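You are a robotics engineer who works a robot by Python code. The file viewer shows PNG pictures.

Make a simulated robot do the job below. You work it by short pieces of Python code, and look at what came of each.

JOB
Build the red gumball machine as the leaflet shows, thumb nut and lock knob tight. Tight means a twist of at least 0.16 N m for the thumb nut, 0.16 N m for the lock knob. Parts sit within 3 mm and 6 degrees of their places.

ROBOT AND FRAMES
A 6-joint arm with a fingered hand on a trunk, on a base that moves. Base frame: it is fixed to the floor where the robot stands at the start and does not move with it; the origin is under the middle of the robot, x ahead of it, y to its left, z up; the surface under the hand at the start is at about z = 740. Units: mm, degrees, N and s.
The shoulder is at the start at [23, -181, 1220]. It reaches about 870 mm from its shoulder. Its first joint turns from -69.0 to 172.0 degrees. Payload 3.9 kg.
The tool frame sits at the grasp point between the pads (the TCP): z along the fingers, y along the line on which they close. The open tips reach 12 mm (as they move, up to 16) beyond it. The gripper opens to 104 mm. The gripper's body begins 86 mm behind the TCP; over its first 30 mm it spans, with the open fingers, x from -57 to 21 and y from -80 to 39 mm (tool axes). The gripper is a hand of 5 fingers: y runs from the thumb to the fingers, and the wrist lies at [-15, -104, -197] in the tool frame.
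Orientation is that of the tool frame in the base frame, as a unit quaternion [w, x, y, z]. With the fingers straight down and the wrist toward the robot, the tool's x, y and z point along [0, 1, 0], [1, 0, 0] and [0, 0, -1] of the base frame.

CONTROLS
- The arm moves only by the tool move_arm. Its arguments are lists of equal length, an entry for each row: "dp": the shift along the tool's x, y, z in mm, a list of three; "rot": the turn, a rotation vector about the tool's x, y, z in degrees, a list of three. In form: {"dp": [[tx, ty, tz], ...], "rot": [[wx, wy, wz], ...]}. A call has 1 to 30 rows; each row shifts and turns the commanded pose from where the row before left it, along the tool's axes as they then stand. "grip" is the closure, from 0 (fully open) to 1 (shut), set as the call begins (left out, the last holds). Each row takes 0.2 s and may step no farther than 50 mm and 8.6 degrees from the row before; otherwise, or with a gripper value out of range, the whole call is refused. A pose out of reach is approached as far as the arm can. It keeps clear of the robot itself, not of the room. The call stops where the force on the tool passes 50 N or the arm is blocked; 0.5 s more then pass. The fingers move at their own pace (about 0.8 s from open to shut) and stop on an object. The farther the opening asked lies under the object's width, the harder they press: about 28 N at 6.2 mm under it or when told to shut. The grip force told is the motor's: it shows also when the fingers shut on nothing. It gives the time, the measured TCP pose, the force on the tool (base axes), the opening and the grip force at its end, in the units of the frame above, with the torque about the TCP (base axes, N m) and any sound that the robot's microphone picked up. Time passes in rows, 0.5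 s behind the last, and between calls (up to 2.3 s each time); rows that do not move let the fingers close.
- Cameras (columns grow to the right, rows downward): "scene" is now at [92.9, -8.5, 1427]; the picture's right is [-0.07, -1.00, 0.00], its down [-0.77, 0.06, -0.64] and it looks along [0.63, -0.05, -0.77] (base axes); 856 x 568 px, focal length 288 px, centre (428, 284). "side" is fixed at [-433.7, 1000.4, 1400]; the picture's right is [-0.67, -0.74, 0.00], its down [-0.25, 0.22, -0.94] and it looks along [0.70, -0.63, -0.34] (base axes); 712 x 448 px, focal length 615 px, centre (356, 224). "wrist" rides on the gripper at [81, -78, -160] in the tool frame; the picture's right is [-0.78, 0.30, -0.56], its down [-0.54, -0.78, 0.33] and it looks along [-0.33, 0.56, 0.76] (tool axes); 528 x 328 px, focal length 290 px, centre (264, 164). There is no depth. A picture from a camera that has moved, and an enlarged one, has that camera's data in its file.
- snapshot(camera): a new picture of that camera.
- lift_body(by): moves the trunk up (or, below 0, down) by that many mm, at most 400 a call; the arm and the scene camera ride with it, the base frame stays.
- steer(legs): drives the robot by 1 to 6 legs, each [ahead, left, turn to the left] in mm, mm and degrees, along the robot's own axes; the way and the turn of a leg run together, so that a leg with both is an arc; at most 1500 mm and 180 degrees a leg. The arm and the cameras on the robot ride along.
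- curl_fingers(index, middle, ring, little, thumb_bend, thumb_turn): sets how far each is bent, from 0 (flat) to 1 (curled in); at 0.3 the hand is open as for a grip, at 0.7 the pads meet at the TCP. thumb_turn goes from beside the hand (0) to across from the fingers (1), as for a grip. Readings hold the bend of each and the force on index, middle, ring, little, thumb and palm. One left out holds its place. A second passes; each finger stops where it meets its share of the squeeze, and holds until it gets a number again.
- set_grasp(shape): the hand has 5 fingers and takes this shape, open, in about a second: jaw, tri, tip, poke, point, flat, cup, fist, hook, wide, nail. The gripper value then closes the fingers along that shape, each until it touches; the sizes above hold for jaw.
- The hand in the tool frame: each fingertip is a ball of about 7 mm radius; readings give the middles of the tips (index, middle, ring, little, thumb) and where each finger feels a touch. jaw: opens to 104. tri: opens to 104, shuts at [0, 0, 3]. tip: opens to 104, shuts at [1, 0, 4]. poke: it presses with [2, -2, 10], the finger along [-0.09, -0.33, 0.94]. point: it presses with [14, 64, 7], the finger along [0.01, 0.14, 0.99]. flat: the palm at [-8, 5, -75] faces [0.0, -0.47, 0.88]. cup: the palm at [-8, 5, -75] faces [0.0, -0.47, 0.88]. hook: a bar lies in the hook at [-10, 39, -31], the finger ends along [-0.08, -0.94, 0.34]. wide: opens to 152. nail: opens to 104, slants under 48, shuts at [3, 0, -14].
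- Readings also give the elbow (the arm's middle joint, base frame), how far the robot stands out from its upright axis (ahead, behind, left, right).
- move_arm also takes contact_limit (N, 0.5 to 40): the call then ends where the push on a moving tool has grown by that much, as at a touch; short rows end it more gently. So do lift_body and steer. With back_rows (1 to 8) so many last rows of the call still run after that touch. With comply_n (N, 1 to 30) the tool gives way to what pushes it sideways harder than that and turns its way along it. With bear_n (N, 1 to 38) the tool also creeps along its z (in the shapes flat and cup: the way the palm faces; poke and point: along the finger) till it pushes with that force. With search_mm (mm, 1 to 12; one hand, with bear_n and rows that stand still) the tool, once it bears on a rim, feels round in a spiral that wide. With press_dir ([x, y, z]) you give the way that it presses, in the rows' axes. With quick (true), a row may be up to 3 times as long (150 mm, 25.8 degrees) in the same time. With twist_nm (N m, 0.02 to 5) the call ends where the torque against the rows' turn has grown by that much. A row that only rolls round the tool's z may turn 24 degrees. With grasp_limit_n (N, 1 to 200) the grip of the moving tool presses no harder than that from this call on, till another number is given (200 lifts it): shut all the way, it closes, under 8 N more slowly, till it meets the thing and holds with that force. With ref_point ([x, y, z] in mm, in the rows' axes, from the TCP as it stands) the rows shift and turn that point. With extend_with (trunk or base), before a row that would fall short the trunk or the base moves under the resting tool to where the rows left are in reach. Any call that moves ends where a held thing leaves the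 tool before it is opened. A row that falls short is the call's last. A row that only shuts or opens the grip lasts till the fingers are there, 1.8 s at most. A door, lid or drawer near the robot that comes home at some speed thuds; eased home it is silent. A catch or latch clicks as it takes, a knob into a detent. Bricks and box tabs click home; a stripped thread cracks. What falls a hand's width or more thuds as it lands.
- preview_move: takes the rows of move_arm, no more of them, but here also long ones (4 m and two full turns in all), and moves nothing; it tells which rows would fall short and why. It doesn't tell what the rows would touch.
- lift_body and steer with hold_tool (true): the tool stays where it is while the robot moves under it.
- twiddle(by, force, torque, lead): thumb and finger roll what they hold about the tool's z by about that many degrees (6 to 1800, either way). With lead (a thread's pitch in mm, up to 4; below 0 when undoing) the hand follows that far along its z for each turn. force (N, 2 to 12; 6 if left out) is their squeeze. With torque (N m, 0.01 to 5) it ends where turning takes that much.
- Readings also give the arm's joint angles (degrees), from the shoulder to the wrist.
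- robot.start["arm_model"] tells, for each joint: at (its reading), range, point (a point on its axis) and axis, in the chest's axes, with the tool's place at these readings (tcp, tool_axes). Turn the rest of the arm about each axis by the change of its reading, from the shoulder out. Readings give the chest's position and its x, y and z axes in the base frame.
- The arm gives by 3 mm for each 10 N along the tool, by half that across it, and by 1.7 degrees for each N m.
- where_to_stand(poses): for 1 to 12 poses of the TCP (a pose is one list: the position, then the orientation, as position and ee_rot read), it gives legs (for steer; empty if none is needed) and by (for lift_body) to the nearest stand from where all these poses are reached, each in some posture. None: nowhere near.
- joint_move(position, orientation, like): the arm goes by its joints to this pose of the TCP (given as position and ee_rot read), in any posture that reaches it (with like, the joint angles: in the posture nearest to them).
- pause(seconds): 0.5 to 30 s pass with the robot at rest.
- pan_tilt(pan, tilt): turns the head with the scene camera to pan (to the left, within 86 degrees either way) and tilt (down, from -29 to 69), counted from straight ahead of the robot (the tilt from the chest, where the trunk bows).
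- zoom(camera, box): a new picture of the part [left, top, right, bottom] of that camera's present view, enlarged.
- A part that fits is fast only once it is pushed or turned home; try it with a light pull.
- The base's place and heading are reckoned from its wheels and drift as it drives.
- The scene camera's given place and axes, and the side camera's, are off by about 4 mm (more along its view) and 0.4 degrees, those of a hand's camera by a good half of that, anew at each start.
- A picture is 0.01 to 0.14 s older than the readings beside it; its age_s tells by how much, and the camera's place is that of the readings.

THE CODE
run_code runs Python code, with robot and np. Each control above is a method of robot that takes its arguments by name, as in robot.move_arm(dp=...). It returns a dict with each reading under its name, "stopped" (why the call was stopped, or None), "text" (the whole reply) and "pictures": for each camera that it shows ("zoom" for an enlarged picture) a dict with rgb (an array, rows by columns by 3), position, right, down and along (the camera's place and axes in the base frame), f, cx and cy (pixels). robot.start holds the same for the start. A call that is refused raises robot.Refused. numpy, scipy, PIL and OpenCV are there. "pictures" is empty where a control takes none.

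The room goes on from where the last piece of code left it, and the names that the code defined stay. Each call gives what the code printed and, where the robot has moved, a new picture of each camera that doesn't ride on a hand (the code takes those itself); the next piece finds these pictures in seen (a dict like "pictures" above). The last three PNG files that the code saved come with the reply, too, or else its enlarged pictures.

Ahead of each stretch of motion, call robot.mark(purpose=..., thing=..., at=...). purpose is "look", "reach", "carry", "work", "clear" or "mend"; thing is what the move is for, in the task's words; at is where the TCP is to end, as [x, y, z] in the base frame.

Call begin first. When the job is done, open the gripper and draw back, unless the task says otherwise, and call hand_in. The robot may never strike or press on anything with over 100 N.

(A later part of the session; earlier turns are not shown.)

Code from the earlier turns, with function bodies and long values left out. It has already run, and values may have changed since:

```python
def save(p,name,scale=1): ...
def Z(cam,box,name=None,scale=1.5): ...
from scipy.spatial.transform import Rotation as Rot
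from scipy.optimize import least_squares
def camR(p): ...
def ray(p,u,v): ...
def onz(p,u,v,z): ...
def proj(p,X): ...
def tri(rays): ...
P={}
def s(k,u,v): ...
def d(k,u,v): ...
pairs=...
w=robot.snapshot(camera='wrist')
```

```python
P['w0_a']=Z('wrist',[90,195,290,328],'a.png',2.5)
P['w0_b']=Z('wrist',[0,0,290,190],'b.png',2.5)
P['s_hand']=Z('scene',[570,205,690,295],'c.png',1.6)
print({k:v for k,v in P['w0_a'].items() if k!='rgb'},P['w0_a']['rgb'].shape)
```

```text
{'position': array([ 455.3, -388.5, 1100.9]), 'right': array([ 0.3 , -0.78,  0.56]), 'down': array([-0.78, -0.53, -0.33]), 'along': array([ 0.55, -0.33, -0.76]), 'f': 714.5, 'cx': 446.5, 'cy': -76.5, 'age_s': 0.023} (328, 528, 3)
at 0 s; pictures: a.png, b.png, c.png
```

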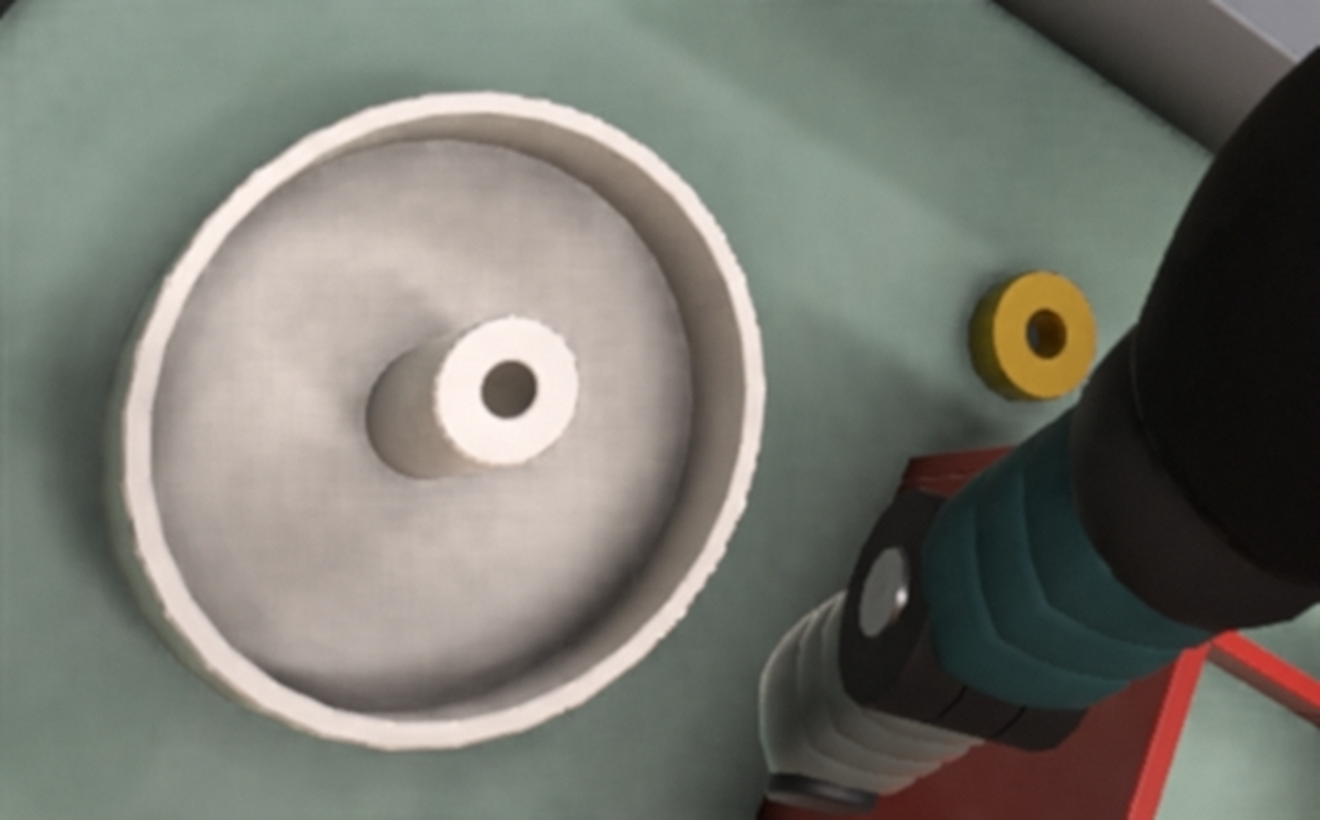

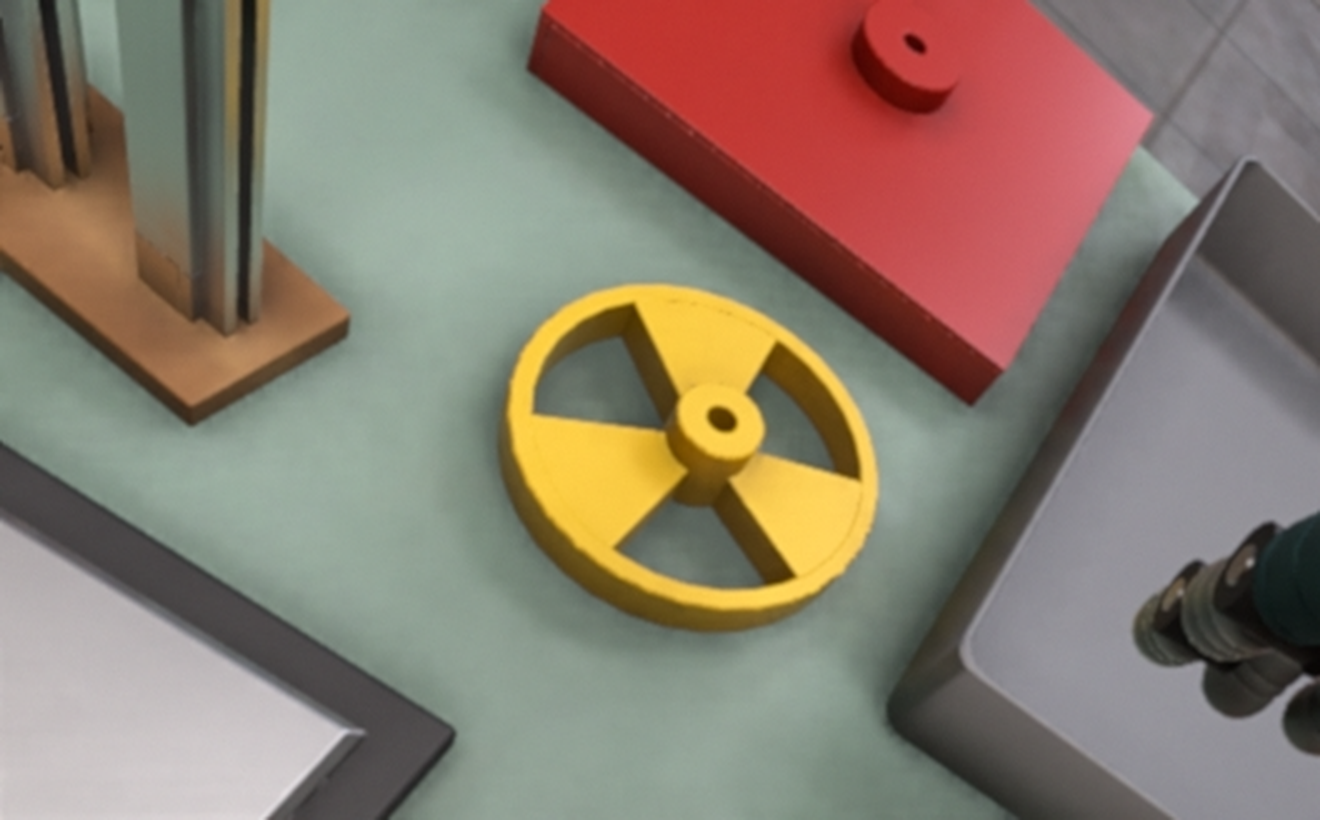

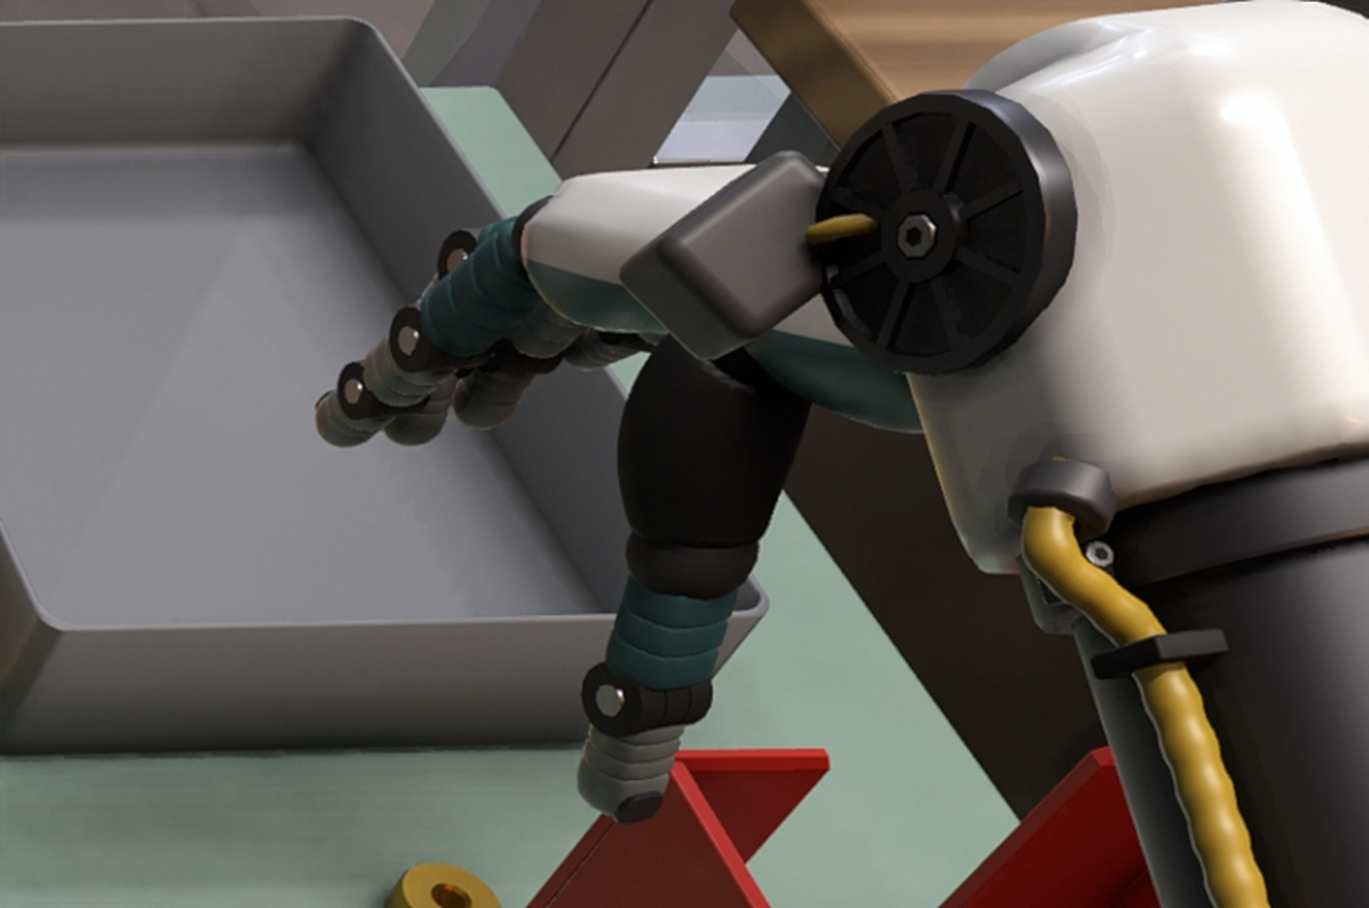

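```python
P['d_hand']=Z('side',[470,110,590,195],'a.png',1.8)
P['d_base2']=Z('side',[420,215,539,290],'b.png',1.8)
def tool(r):
    q=r['ee_rot']; return np.array(r['position'],float),Rot.from_quat([q[1],q[2],q[3],q[0]]).as_matrix()
p0,R0=tool(robot.start)
tips=np.array(robot.start['fingertips'])@R0.T+p0
print(tips)
print(proj(P['s_hand'],tips)*1.6); print(proj(P['d_hand'],tips)*1.8); print(proj(P['w0_b'],tips)*2.5); print(proj(P['w0_a'],tips)*2.5)
np.set_printoptions(precision=4)
print(P['w0_a']['right'],P['w0_a']['down'],P['w0_a']['along'],robot.start['ee_rot'],robot.start['position'])
np.set_printoptions(precision=2)
```

```text
[[ 591.1  -462.3   936.83]
 [ 591.6  -478.8   936.8 ]
 [ 591.6  -496.2   940.38]
 [ 590.23 -512.33  958.96]
 [ 474.   -468.3   937.88]]
[[329.8  406.67]
 [393.65 402.09]
 [468.87 387.86]
 [573.63 331.08]
 [592.43 764.57]]
[[291.67 598.96]
 [322.45 589.51]
 [356.83 568.74]
 [396.01 502.84]
 [633.05 668.27]]
[[1173.82  641.93]
 [1243.1   689.22]
 [1324.61  732.74]
 [1457.57  753.37]
 [ 959.8  1344.2 ]]
[[1165.65 -285.29]
 [1264.62 -217.73]
 [1381.08 -155.54]
 [1571.04 -126.07]
 [ 859.87  718.06]]
[ 0.2957 -0.7767  0.5561] [-0.778  -0.5336 -0.3317] [ 0.5544 -0.3346 -0.762 ] [-0.001, 0.707, 0.707, 0.0] [533.1, -468.4, 940.0]
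at 0 s; pictures: a.png, b.png
```

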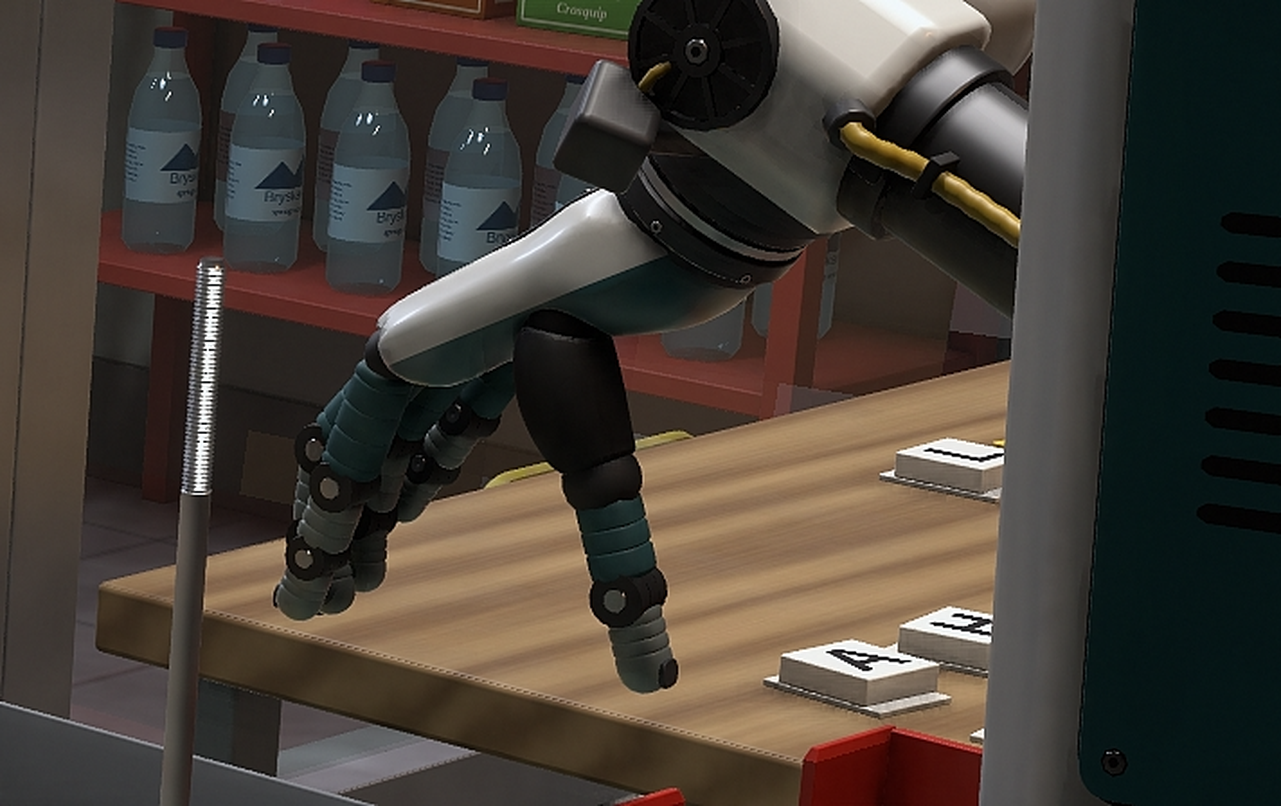

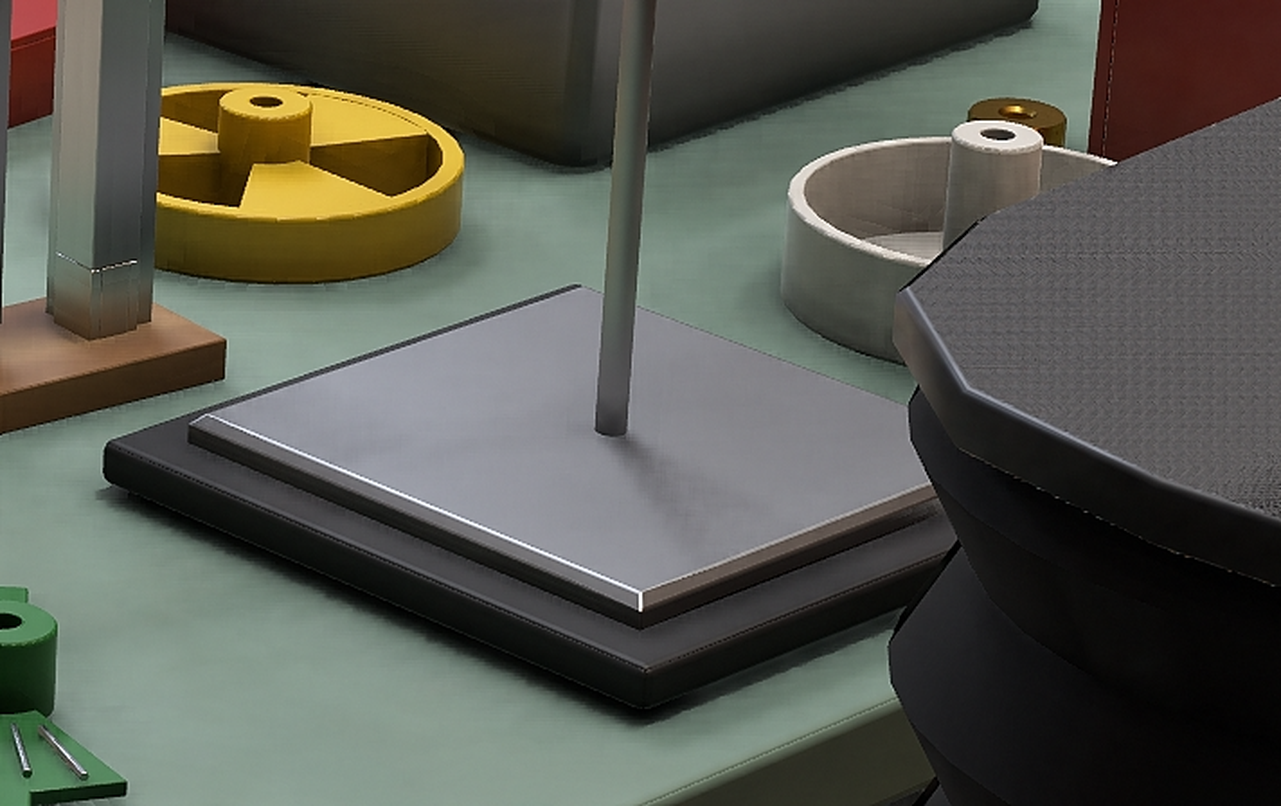

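```python
CAMS=['scene','side','wrist']
def camof(k): return {'s':'scene','d':'side','w':'wrist'}[k[0]]
COR={c:np.zeros(6) for c in CAMS}
def cp(k,cor=None):
    p=P[k]; c=(cor or COR)[camof(k)]; R=camR(p)
    R2=R@Rot.from_rotvec(np.radians(c[3:])).as_matrix()
    return dict(position=np.array(p['position'],float)+R@c[:3],right=R2[:,0],down=R2[:,1],along=R2[:,2],f=p['f'],cx=p['cx'],cy=p['cy'],rgb=p['rgb'])
SC={}
for k in P: SC[k]={'s':1.6,'d':1.8,'w':2.5}[k[0]]
OBS=[]  # (point, pic, u, v, sigma_display_px)
def ob(n,*a,sig=1.5):
    for k,u,v in a: OBS.append((n,k,u,v,sig))
ob('rodtop',('s_post',1253,236),('d_base',716,15),('d_hand',211,261))
ob('rodfoot',('s_base',482,514),('d_base2',611,430))
ob('base_nl',('s_base',267,745),('d_base2',640,591))
ob('base_fl',('s_base',191,312),('d_base2',208,414))
ob('base_fr',('s_base',671,307),('w0_b',348,733),('d_base2',583,288),sig=2.5)
ob('cuphub',('s_base',1159,358),('d_base2',996,135),('w0_a',510,389),('s_body',307,430))
ob('wheelhub',('s_post',1018,579),('d_base2',266,101),('w0_b',721,418))
ob('brushhub',('s_deck',1132,488),('d_deck',1121,225))
ob('knob',('s_deck',129,587),('d_deck',335,568))
ob('framehole',('s_pane',894,153),('d_pane',431,251))
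ob('frame_fl',('s_pane',759,63),('d_pane',106,254))
ob('frame_nl',('s_pane',690,290),('d_pane',351,405))
ob('frame_fr',('s_pane',1075,37),('d_pane',502,123))
ob('pane1L',('s_pane',322,647),('d_pane',799,343))
ob('pane1R',('s_pane',728,604),('d_pane',1152,204))
ob('pane4L',('s_pane',421,410),('d_pane',593,233))
ob('T_rack_nl',('s_pane',540,859),('d_pane',884,770))
ob('T_prack_nl',('s_post',108,786),('d_base',186,672))
ob('T_prack_nr',('s_post',740,842),('d_base2',225,378),('w0_b',191,425),('s_base',355,216))
ob('prack_nr_top',('s_post',745,823),('d_base2',226,339),('w0_b',193,407),('s_base',360,197))
ob('T_lid_nr',('s_post',1094,440),('w0_b',972,405))
ob('lid_nr',('s_post',1116,385),('w0_b',1004,369))
ob('lid_fr',('s_post',970,69),('w0_b',1153,117))
ob('deck_nl',('s_deck',223,495),('d_deck',305,530))
ob('deck_nr',('s_deck',750,469),('d_deck',773,347))
ob('post1',('s_post',213,387),('d_base',201,376))
ob('post4',('s_post',751,430),('d_base',435,328))
ob('nut',('s_body',485,321),('d_base2',1016,110),('w0_a',1046,333))
ob('lid',('s_post',805,197),('d_base',252,386),('w0_b',915,43))
ob('tip_i',('s_hand',343,421),('d_hand',299,598),('w0_b',1166,634),sig=4)
ob('tip_m',('s_hand',413,417),('w0_b',1236,684),sig=4)
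ob('tip_r',('s_hand',485,400),('d_hand',364,569),sig=4)
ob('tip_t',('s_hand',613,783),('d_hand',642,667),sig=5)
KNOWN={'tip_i':(tips[0],0.8),'tip_m':(tips[1],0.8),'tip_r':(tips[2],0.8),'tip_t':(tips[4],0.8)}
PT={}
def BA(verbose=True,extra=None):
    global COR,PT
    names=sorted(set(o[0] for o in OBS)); ix={n:i for i,n in enumerate(names)}
    X0=[]
    for n in names:
        if n in KNOWN: X0.append(KNOWN[n][0])
        else: X0.append(tri([ray(cp(k),u/SC[k],v/SC[k]) for m,k,u,v,sg in OBS if m==n])[0])
    keys=sorted(set(o[1] for o in OBS))
    pk=[k for k in keys if k[0]=='w']
    def res(x,det=False):
        cor={c:x[6*i:6*i+6] for i,c in enumerate(CAMS)}; zt=x[18]; X=x[19:].reshape(-1,3)
        C={k:cp(k,cor) for k in keys}; RR={k:np.array([C[k]['right'],C[k]['down'],C[k]['along']]) for k in keys}
        r=[]
        for n,k,u,v,sg in OBS:
            q=RR[k]@(X[ix[n]]-C[k]['position']); c=C[k]
            r+= [((c['cx']+c['f']*q[0]/q[2])*SC[k]-u)/sg,((c['cy']+c['f']*q[1]/q[2])*SC[k]-v)/sg]
        if det: return np.array(r).reshape(-1,2)
        for c in CAMS:
            f=0.55 if c=='wrist' else 1
            r+=list(cor[c]/(f*np.array([3,3,5,.35,.35,.35])))
        for n in names:
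            if n in KNOWN: r+=list((X[ix[n]]-KNOWN[n][0])/KNOWN[n][1])
            if n.startswith('T_'): r.append((X[ix[n],2]-zt)/0.3)
        r.append((zt-740)/1.0)
        r+=list((X[ix['rodtop'],:2]-X[ix['rodfoot'],:2])/0.3)
        for a,b in [('frame_fl','frame_nl'),('frame_fl','frame_fr'),('pane1L','pane1R'),('deck_nl','deck_nr'),('base_nl','base_fl'),('base_nl','base_fr'),('base_nl','rodfoot'),('post1','post4'),('lid_nr','lid_fr')]:
            r.append((X[ix[a],2]-X[ix[b],2])/0.3)
        return np.array(r)
    x0=np.r_[np.concatenate([COR[c] for c in CAMS]),740,np.array(X0).ravel()]
    so=least_squares(res,x0,loss='soft_l1',f_scale=2)
    x=so.x; COR={c:x[6*i:6*i+6] for i,c in enumerate(CAMS)}; PT={n:x[19:].reshape(-1,3)[ix[n]] for n in names}
    cov=np.linalg.inv(so.jac.T@so.jac); sd=np.sqrt(np.diag(cov))
    if verbose:
        print(COR,'table',x[18]); 
        for n in names: print(n,PT[n],sd[19:].reshape(-1,3)[ix[n]])
        e=res(x,True)
        print('big',[(o[0],o[1],np.round(ee*o[4],1)) for o,ee in zip(OBS,e) if np.abs(ee).max()>1.5])
BA()
```

```text
{'scene': array([ 0.24, -0.37,  2.6 ,  0.42, -0.2 ,  0.18]), 'side': array([-1.58,  0.95, -0.31,  0.06, -0.05,  0.13]), 'wrist': array([ 1.08,  1.33, -0.05, -0.05,  0.02, -0.29])} table 740.1782394603571
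T_lid_nr [ 788.6  -438.42  740.17] [1.32 1.05 0.86]
T_prack_nl [655.58 -73.49 740.24] [1.3  1.24 0.85]
T_prack_nr [ 617.56 -269.08  740.15] [1.   0.94 0.83]
T_rack_nl [432.33 435.82 740.18] [1.83 2.07 0.85]
base_fl [ 569.1  -204.47  761.65] [1.1  1.05 0.88]
base_fr [ 560.28 -346.41  761.54] [0.98 0.91 0.88]
base_nl [ 427.89 -196.19  761.58] [1.05 1.05 0.86]
brushhub [519.05 -72.23 760.91] [1.26 1.24 1.05]
cuphub [ 513.59 -463.07  788.68] [0.86 0.83 0.92]
deck_nl [545.02 237.33 752.11] [1.57 1.69 0.95]
deck_nr [542.31  57.65 752.06] [1.35 1.41 0.96]
frame_fl [919.63 465.27 755.  ] [2.4  2.31 1.18]
frame_fr [929.81 284.2  755.  ] [2.21 2.01 1.2 ]
frame_nl [738.82 454.53 754.97] [2.08 2.19 1.17]
framehole [834.8  369.81 755.76] [2.19 2.09 1.29]
knob [504.26 258.83 763.73] [1.58 1.72 1.  ]
lid [ 879.33 -348.47  781.43] [1.67 1.13 1.22]
lid_fr [ 970.21 -440.29  766.27] [2.56 1.4  1.69]
lid_nr [ 788.45 -438.41  766.27] [1.83 1.16 1.68]
nut [ 579.21 -573.47  751.82] [1.02 1.16 1.12]
pane1L [448.68 446.78 884.79] [1.81 2.08 0.91]
pane1R [455.61 306.82 884.83] [1.62 1.81 0.91]
pane4L [556.54 452.52 885.31] [1.87 2.1  1.  ]
post1 [ 675.59 -102.12  891.23] [1.43 1.23 1.04]
post4 [ 646.68 -249.68  891.29] [1.31 1.11 1.05]
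prack_nr_top [ 617.8  -269.3   750.07] [1.01 0.93 0.91]
rodfoot [ 494.08 -271.61  761.56] [0.96 0.97 0.88]
rodtop [ 494.15 -271.62 1082.78] [0.95 0.98 0.84]
tip_i [ 591.19 -462.05  936.78] [0.65 0.63 0.64]
tip_m [ 591.35 -478.97  936.79] [0.67 0.63 0.68]
tip_r [ 591.86 -496.11  940.47] [0.69 0.69 0.66]
tip_t [ 473.94 -468.21  937.79] [0.68 0.7  0.68]
wheelhub [ 692.5  -372.05  773.35] [1.08 0.92 0.94]
big []
at 0 s; pictures: none, as the robot has not moved
```

```python
def RY(k,u,v): return ray(cp(k),u/SC[k],v/SC[k])
def OZ(k,u,v,z): return onz(cp(k),u/SC[k],v/SC[k],z)
def TR(*a):
    X,e=tri([RY(*t) for t in a]); return X,np.round(e,1)
def PJ(k,X): return proj(cp(k),X)*SC[k]
def ZAT(k,u,v,xy):
    o,dd=RY(k,u,v); t=((np.array(xy[:2])-o[:2])@dd[:2])/(dd[:2]@dd[:2]); X=o+t*dd; return X[2],np.linalg.norm(X[:2]-xy[:2])
def quad(n,pts):
    pts=np.array(pts); print(n,'c',pts.mean(0),'pts',pts.round(1).tolist())
    for i in range(len(pts)):
        e=pts[(i+1)%len(pts)]-pts[i]; print('   len %.1f ang %.1f'%(np.linalg.norm(e),np.degrees(np.arctan2(e[1],e[0]))))
quad('base top',[OZ('s_base',*a,761.6) for a in [(267,745),(191,312),(671,307),(805,743)]])
print('base step foot',TR(('s_base',253,773),('d_base2',642,628)),'chamfer low',TR(('s_base',253,766),('d_base2',641,610)),'plate top',TR(('s_base',197,826),('d_base2',645,671)))
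quad('base plate',[OZ('s_base',*a,753) for a in [(195,826),(116,284),(708,277),(882,818)]])
print('body bottom',[OZ('s_body',*a,740) for a in [(474,422),(686,839),(920,427)]])
b=OZ('s_body',686,839,740); print('body h',ZAT('s_body',920,645,b))
b=OZ('s_body',474,422,740); print('body h',ZAT('d_base',921,316,b))
print('notch L',TR(('s_body',793,201),('d_base',966,303)),TR(('s_body',794,216),('d_base',975,307)))
print('notch R',TR(('s_body',1017,201),('d_base',1041,281)))
for z in (860,): print([OZ('s_body',*a,z) for a in [(920,645),(927,629),(1135,642),(1135,626),(794,216),(793,201),(1015,201),(1018,213),(680,216)]])
print('notch bottom',ZAT('s_body',827,404,OZ('s_body',1018,213,860)))
quad('deck',[OZ('s_deck',*a,752) for a in [(223,495),(297,104),(757,86),(750,469)]])
print('deck low edge',TR(('s_deck',227,506),('d_deck',305,544)))
print('pegs',TR(('s_deck',250,436),('d_deck',311,443)),TR(('s_deck',713,411),('d_deck',718,289)),TR(('s_deck',723,77),('d_deck',393,138)))
quad('pegs',[OZ('s_deck',*a,768) for a in [(250,436),(312,97),(723,77),(713,411)]])
print('lugs',TR(('s_deck',472,81),('d_deck',201,161)),TR(('s_deck',534,79),('d_deck',261,142)))
print('deck hole',OZ('s_deck',508,275,752),OZ('s_deck',515,200,752))
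print('chute',TR(('s_deck',320,672),('d_deck',644,481)),TR(('s_deck',587,606),('d_deck',821,371)),TR(('s_deck',317,646),('d_deck',617,468)),TR(('s_deck',583,580),('d_deck',792,362)))
print('chute cup',TR(('s_deck',410,798),('d_deck',783,582)),TR(('s_deck',562,759),('d_deck',881,518)))
print('mech',TR(('s_pane',636,328),('d_pane',466,345)),TR(('s_pane',651,314),('d_pane',457,332)),TR(('s_pane',790,367),('d_pane',697,308)))
quad('frame',[OZ('s_pane',*a,755) for a in [(690,290),(759,63),(1075,37),(1050,260)]])
quad('frame in',[OZ('s_pane',*a,755) for a in [(747,256),(791,86),(1032,66),(1007,230)]])
quad('lid',[OZ('s_post',*a,766) for a in [(598,403),(509,89),(970,69),(1116,385)]])
print('posts',[OZ('s_post',*a,891) for a in [(213,387),(390,401),(570,415),(751,430)]])
print('panes',[(OZ('s_pane',*a,885),OZ('s_pane',*b,885)) for a,b in [((322,647),(728,604)),((357,563),(749,523)),((398,467),(773,430)),((421,410),(787,375))]])
```

```text
base top c [ 493.97 -271.06  761.6 ] pts [[428.2, -196.1, 761.6], [569.2, -204.4, 761.6], [560.3, -346.4, 761.6], [418.2, -337.4, 761.6]]
   len 141.3 ang -3.4
   len 142.4 ang -93.6
   len 142.4 ang 176.4
   len 141.6 ang 85.9
base step foot (array([ 423.97, -192.75,  754.27]), array([0.1, 0.1])) chamfer low (array([ 423.69, -191.76,  759.24]), array([0., 0.])) plate top (array([ 410.24, -175.36,  753.24]), array([0.5, 0.5]))
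base plate c [ 493.64 -270.21  753.  ] pts [[410.9, -174.7, 753.0], [587.4, -186.4, 753.0], [576.5, -365.4, 753.0], [399.7, -354.3, 753.0]]
   len 176.9 ang -3.8
   len 179.4 ang -93.5
   len 177.2 ang 176.4
   len 180.0 ang 86.4
body bottom [array([ 544.37, -558.17,  740.  ]), array([ 386.27, -549.49,  740.  ]), array([ 530.46, -713.21,  740.  ])]
body h (np.float64(857.8032995763654), np.float64(0.18426788039939204))
body h (np.float64(858.6657612998106), np.float64(1.2497678423479581))
notch L (array([ 543.92, -603.96,  857.03]), array([1.3, 1.3])) (array([ 537.07, -601.14,  856.95]), array([0.4, 0.4]))
notch R (array([ 537.  , -672.33,  858.58]), array([1., 1.]))
[array([ 384.98, -547.49,  860.  ]), array([ 389.59, -552.3 ,  860.  ]), array([ 381.5 , -605.93,  860.  ]), array([ 386.25, -609.14,  860.  ]), array([ 534.29, -598.06,  860.  ]), array([ 540.26, -601.17,  860.  ]), array([ 534.98, -670.33,  860.  ]), array([ 530.18, -668.23,  860.  ]), array([ 536.98, -562.71,  860.  ])]
notch bottom (np.float64(758.4511808645178), np.float64(0.32391289185139427))
deck c [634.15 146.63 752.  ] pts [[545.4, 237.6, 752.0], [726.5, 235.7, 752.0], [722.3, 55.6, 752.0], [542.4, 57.6, 752.0]]
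   len 181.1 ang -0.6
   len 180.2 ang -91.3
   len 180.0 ang 179.4
   len 180.0 ang 89.0
deck low edge (array([544.2 , 237.44, 747.67]), array([0.5, 0.5]))
pegs (array([556.24, 225.22, 770.79]), array([0.2, 0.2])) (array([555.04,  68.59, 770.2 ]), array([0.1, 0.1])) (array([711.07,  66.95, 770.23]), array([0., 0.]))
pegs c [635.58 146.69 768.  ] pts [[558.0, 226.1, 768.0], [714.7, 224.6, 768.0], [713.2, 67.2, 768.0], [556.4, 68.8, 768.0]]
   len 156.7 ang -0.5
   len 157.4 ang -90.6
   len 156.8 ang 179.4
   len 157.3 ang 89.4
lugs (array([694.32, 157.29, 793.62]), array([0.1, 0.1])) (array([693.52, 134.35, 793.66]), array([0.1, 0.1]))
deck hole [634.34 147.   752.  ] [670.48 146.92 752.  ]
chute (array([457.95, 187.13, 782.6 ]), array([0.6, 0.6])) (array([473.49, 105.3 , 784.04]), array([0.1, 0.1])) (array([466.69, 188.94, 783.74]), array([0.8, 0.8])) (array([483.28, 107.14, 783.87]), array([0.1, 0.1]))
chute cup (array([427.96, 162.6 , 754.54]), array([1., 1.])) (array([437.21, 116.01, 754.52]), array([0.5, 0.5]))
mech (array([671.95, 441.6 , 799.92]), array([0.6, 0.6])) (array([682.54, 438.56, 799.14]), array([0.4, 0.4])) (array([644.87, 364.46, 797.72]), array([0.4, 0.4]))
frame c [833.4  368.65 755.  ] pts [[738.9, 454.5, 755.0], [919.5, 465.3, 755.0], [929.0, 283.9, 755.0], [746.3, 270.9, 755.0]]
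   len 180.9 ang 3.4
   len 181.7 ang -87.0
   len 183.2 ang -175.9
   len 183.7 ang 92.3
frame in c [833.38 368.84 755.  ] pts [[761.4, 431.3, 755.0], [897.4, 441.6, 755.0], [904.4, 305.2, 755.0], [770.3, 297.3, 755.0]]
   len 136.4 ang 4.3
   len 136.5 ang -87.0
   len 134.4 ang -176.6
   len 134.3 ang 93.8
lid c [ 881.28 -348.54  766.  ] pts [[793.3, -256.5, 766.0], [972.3, -258.5, 766.0], [971.0, -440.6, 766.0], [788.5, -438.5, 766.0]]
   len 179.0 ang -0.7
   len 182.1 ang -90.4
   len 182.5 ang 179.3
   len 182.2 ang 88.5
posts [array([ 675.75, -102.24,  891.  ]), array([ 666.16, -151.29,  891.  ]), array([ 656.59, -200.68,  891.  ]), array([ 646.7 , -249.77,  891.  ])]
panes [(array([448.44, 446.48, 885.  ]), array([455.8 , 306.97, 885.  ])), (array([484.18, 448.54, 885.  ]), array([491.49, 308.73, 885.  ])), (array([528.37, 450.69, 885.  ]), array([535.77, 310.97, 885.  ])), (array([556.52, 452.6 , 885.  ]), array([563.81, 312.47, 885.  ]))]
at 0 s; pictures: none, as the robot has not moved
```

```python
AM=robot.start['arm_model']
JI=[0,1,3,4,5,6]
AX=np.array(AM['axis'],float); PTS=np.array(AM['point'],float); AT=np.array(AM['at'],float); RNG=np.array(AM['range'],float)
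TCP0=np.array(AM['tcp'],float); TA0=np.array(AM['tool_axes'],float).T
U,S_,Vt=np.linalg.svd(TA0); TA0=U@Vt
def rodr(a,t):
    a=a/np.linalg.norm(a); K=np.array([[0,-a[2],a[1]],[a[2],0,-a[0]],[-a[1],a[0],0]]); return np.eye(3)+np.sin(t)*K+(1-np.cos(t))*K@K
def chest_of(r): return np.array(r['chest position'],float),np.array(r['chest axes'],float).T
CH0=chest_of(robot.start)
def fk(q,ch=None,allp=False):
    cpos,cR=ch or CH0
    R=np.eye(3);t=np.zeros(3);pts=[];axs=[]
    for j,i in enumerate(JI):
        pts.append(R@PTS[i]+t); axs.append(R@AX[i])
        Rj=rodr(AX[i],np.radians(q[j]-AT[i])); tj=PTS[i]-Rj@PTS[i]
        t=R@tj+t; R=R@Rj
    p=cR@(R@TCP0+t)+cpos; RR=cR@R@TA0
    if allp: return p,RR,np.array(pts)@cR.T+cpos,np.array(axs)@cR.T
    return p,RR
LO=RNG[JI,0];HI=RNG[JI,1]
def ik(p,R,q0,ch=None,it=60):
    q=np.array(q0,float)
    for _ in range(it):
        pp,RR,pts,axs=fk(q,ch,True)
        e=np.r_[p-pp,200*Rot.from_matrix(R@RR.T).as_rotvec()]
        if np.linalg.norm(e)<0.05: break
        J=np.vstack([np.cross(axs,pp-pts).T,200*axs.T])
        dq=np.degrees(J.T@np.linalg.solve(J@J.T+25*np.eye(6),e))
        m=np.abs(dq).max()
        if m>20: dq*=20/m
        q=np.clip(q+dq,LO,HI)
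    return q,np.linalg.norm(e)
Q0=AT[JI]
print(fk(Q0)[0])
RD=np.array([[0,1,0],[1,0,0],[0,0,-1.]]).T
def ori(yaw=0,tilt=0,pitch=0):
    # yaw: heading of tool y; tilt: wrist leans to tool -x (rod passes at +x); pitch>0: wrist leans back to tool -y
    return Rot.from_euler('z',yaw,degrees=True).as_matrix()@RD@Rot.from_euler('x',-pitch,degrees=True).as_matrix()@Rot.from_euler('y',tilt,degrees=True).as_matrix()
print(ori(0,30)@np.array([0,0,-1.]),ori(0,0,30)@np.array([0,0,-1.]))
def quat(R):
    q=Rot.from_matrix(R).as_quat(); return [float(q[3]),float(q[0]),float(q[1]),float(q[2])]
def pose(p,R): return [float(x) for x in p]+quat(R)
def yawscan(p,tilt=0,pitch=0,ch=None):
    out=[]
    for sgn in (1,-1):
        q=Q0.copy(); ok=[]
        for y in range(0,sgn*200,sgn*10):
            q,e=ik(np.array(p,float),ori(y,tilt,pitch),q,ch)
            if e<1: ok.append(y)
        out+=ok
    return sorted(set(out))
for n,p,t in [('rod hi',[494,-271,1130],35),('rod lo',[494,-271,800],35),('rod hi',[494,-271,1130],0),('rod lo',[494,-271,880],0),('body',[465,-555,840],0),('deck',[634,147,780],35),('chute',[470,147,775],0),('mech',[660,400,790],0),('pane',[500,378,870],0),('post',[660,-170,875],0),('frame',[834,369,750],0),('lid',[880,-348,775],0),('knob',[504,259,755],0),('wheel',[692,-372,768],35)]:
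    y=yawscan(p,t); print(n,t,(min(y),max(y),len(y)) if y else None)
for n,p,R in [('deck',[634,147,780],ori(0,35)),('mech',[660,400,790],ori(-27)),('mech2',[660,400,790],ori(153)),('pane',[500,378,870],ori(3)),('frame',[834,369,750],ori(3)),('lid',[880,-348,775],ori(0))]:
    print(n,robot.where_to_stand(poses=[pose(p,R)])['text'])
```

```text
[ 532.18 -465.98  940.86]
[ 0.   -0.5   0.87] [-0.5   0.    0.87]
rod hi 35 (-110, 40, 12)
rod lo 35 (-150, 60, 22)
rod hi 0 None
rod lo 0 (-100, 90, 20)
body 0 (-150, 60, 22)
deck 35 None
chute 0 None
mech 0 None
pane 0 None
post 0 (-80, 70, 16)
frame 0 None
lid 0 None
knob 0 None
wheel 35 (-30, -30, 1)
deck legs: [[0.0, 0.0, 15.0]]
by: -200.0
mech legs: [[75.0, 225.0, 0.0], [0.0, 0.0, 30.0]]
by: -100.0
mech2 legs: [[150.0, 75.0, 0.0], [0.0, 0.0, 60.0]]
by: -200.0
pane legs: [[-75.0, 300.0, 0.0], [0.0, 0.0, 15.0]]
by: 0.0
frame legs: [[225.0, 75.0, 0.0], [0.0, 0.0, 30.0]]
by: -200.0
lid legs: [[150.0, -75.0, 0.0]]
by: -300.0
at 0 s; pictures: scene, side
```

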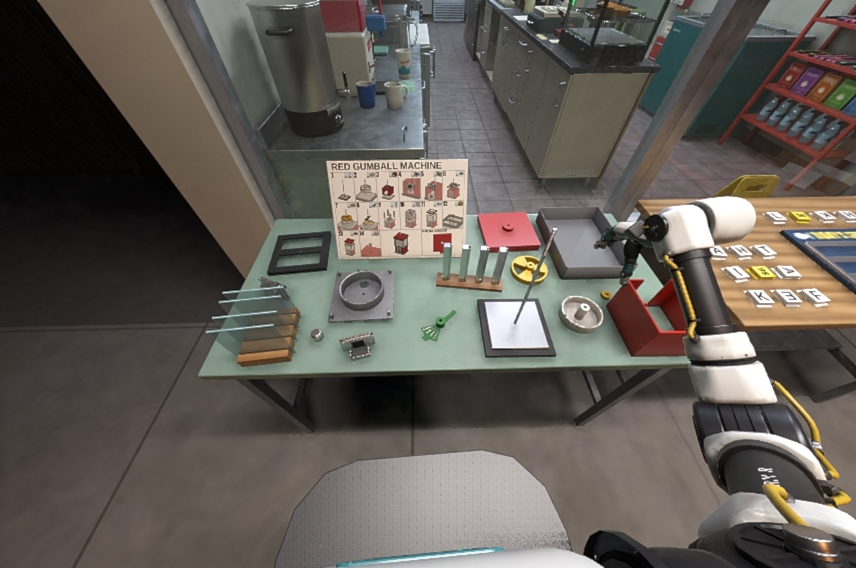

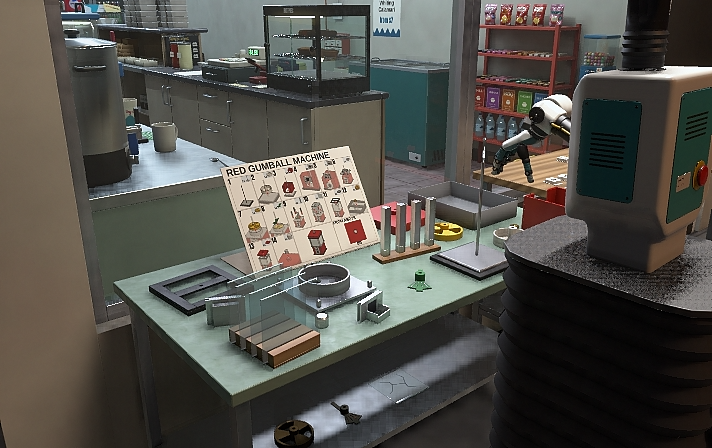

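```python
P['s_all']=robot.snapshot(camera='scene')['pictures']['scene']; SC['s_all']=1
P['d_all']=robot.snapshot(camera='side')['pictures']['side']; SC['d_all']=1
print('table',[OZ('s_all',*a,740) for a in [(199,375),(430,371),(680,364),(276,219),(612,213)]])
print('other table',[OZ('s_all',*a,740) for a in [(637,200),(742,324),(850,321)]])
print('col',TR(('s_all',327,470),('d_all',524,265)),TR(('s_all',385,453),('d_all',505,245)))
for z in (960,1000,1040): print(z,[OZ('s_all',*a,z).round() for a in [(275,560),(295,510),(327,470),(385,453),(480,450),(525,466),(552,505),(572,560)]])
P['s_t']=Z('scene',[180,340,760,568],'a.png',1.6)
P['d_t']=Z('side',[330,150,712,448],'b.png',1.8)
```

```text
table [array([418.64, 534.81, 740.  ]), array([386.39, -33.19, 740.  ]), array([ 357.73, -661.02,  740.  ]), array([1036.52,  509.5 ,  740.  ]), array([ 973.3 , -791.58,  740.  ])]
other table [array([1049.93, -935.51,  740.  ]), array([ 456.99, -906.11,  740.  ]), array([  443.63, -1212.9 ,   740.  ])]
col (array([139.4 , 112.34, 967.14]), array([24.3, 24.3])) (array([184.36,  51.36, 963.76]), array([8.8, 8.8]))
960 [array([ 77., 174., 960.]), array([122., 160., 960.]), array([163., 126., 960.]), array([177.,  47., 960.]), array([171., -87., 960.]), array([ 147., -145.,  960.]), array([ 103., -167.,  960.]), array([  51., -173.,  960.])]
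1000 [array([  78.,  158., 1000.]), array([ 120.,  146., 1000.]), array([ 157.,  115., 1000.]), array([ 170.,   43., 1000.]), array([ 164.,  -80., 1000.]), array([ 143., -134., 1000.]), array([ 102., -154., 1000.]), array([  55., -159., 1000.])]
1040 [array([  80.,  142., 1040.]), array([ 117.,  131., 1040.]), array([ 151.,  103., 1040.]), array([ 163.,   38., 1040.]), array([ 158.,  -74., 1040.]), array([ 138., -122., 1040.]), array([ 101., -140., 1040.]), array([  59., -145., 1040.])]
at 0 s; pictures: a.png, b.png
```

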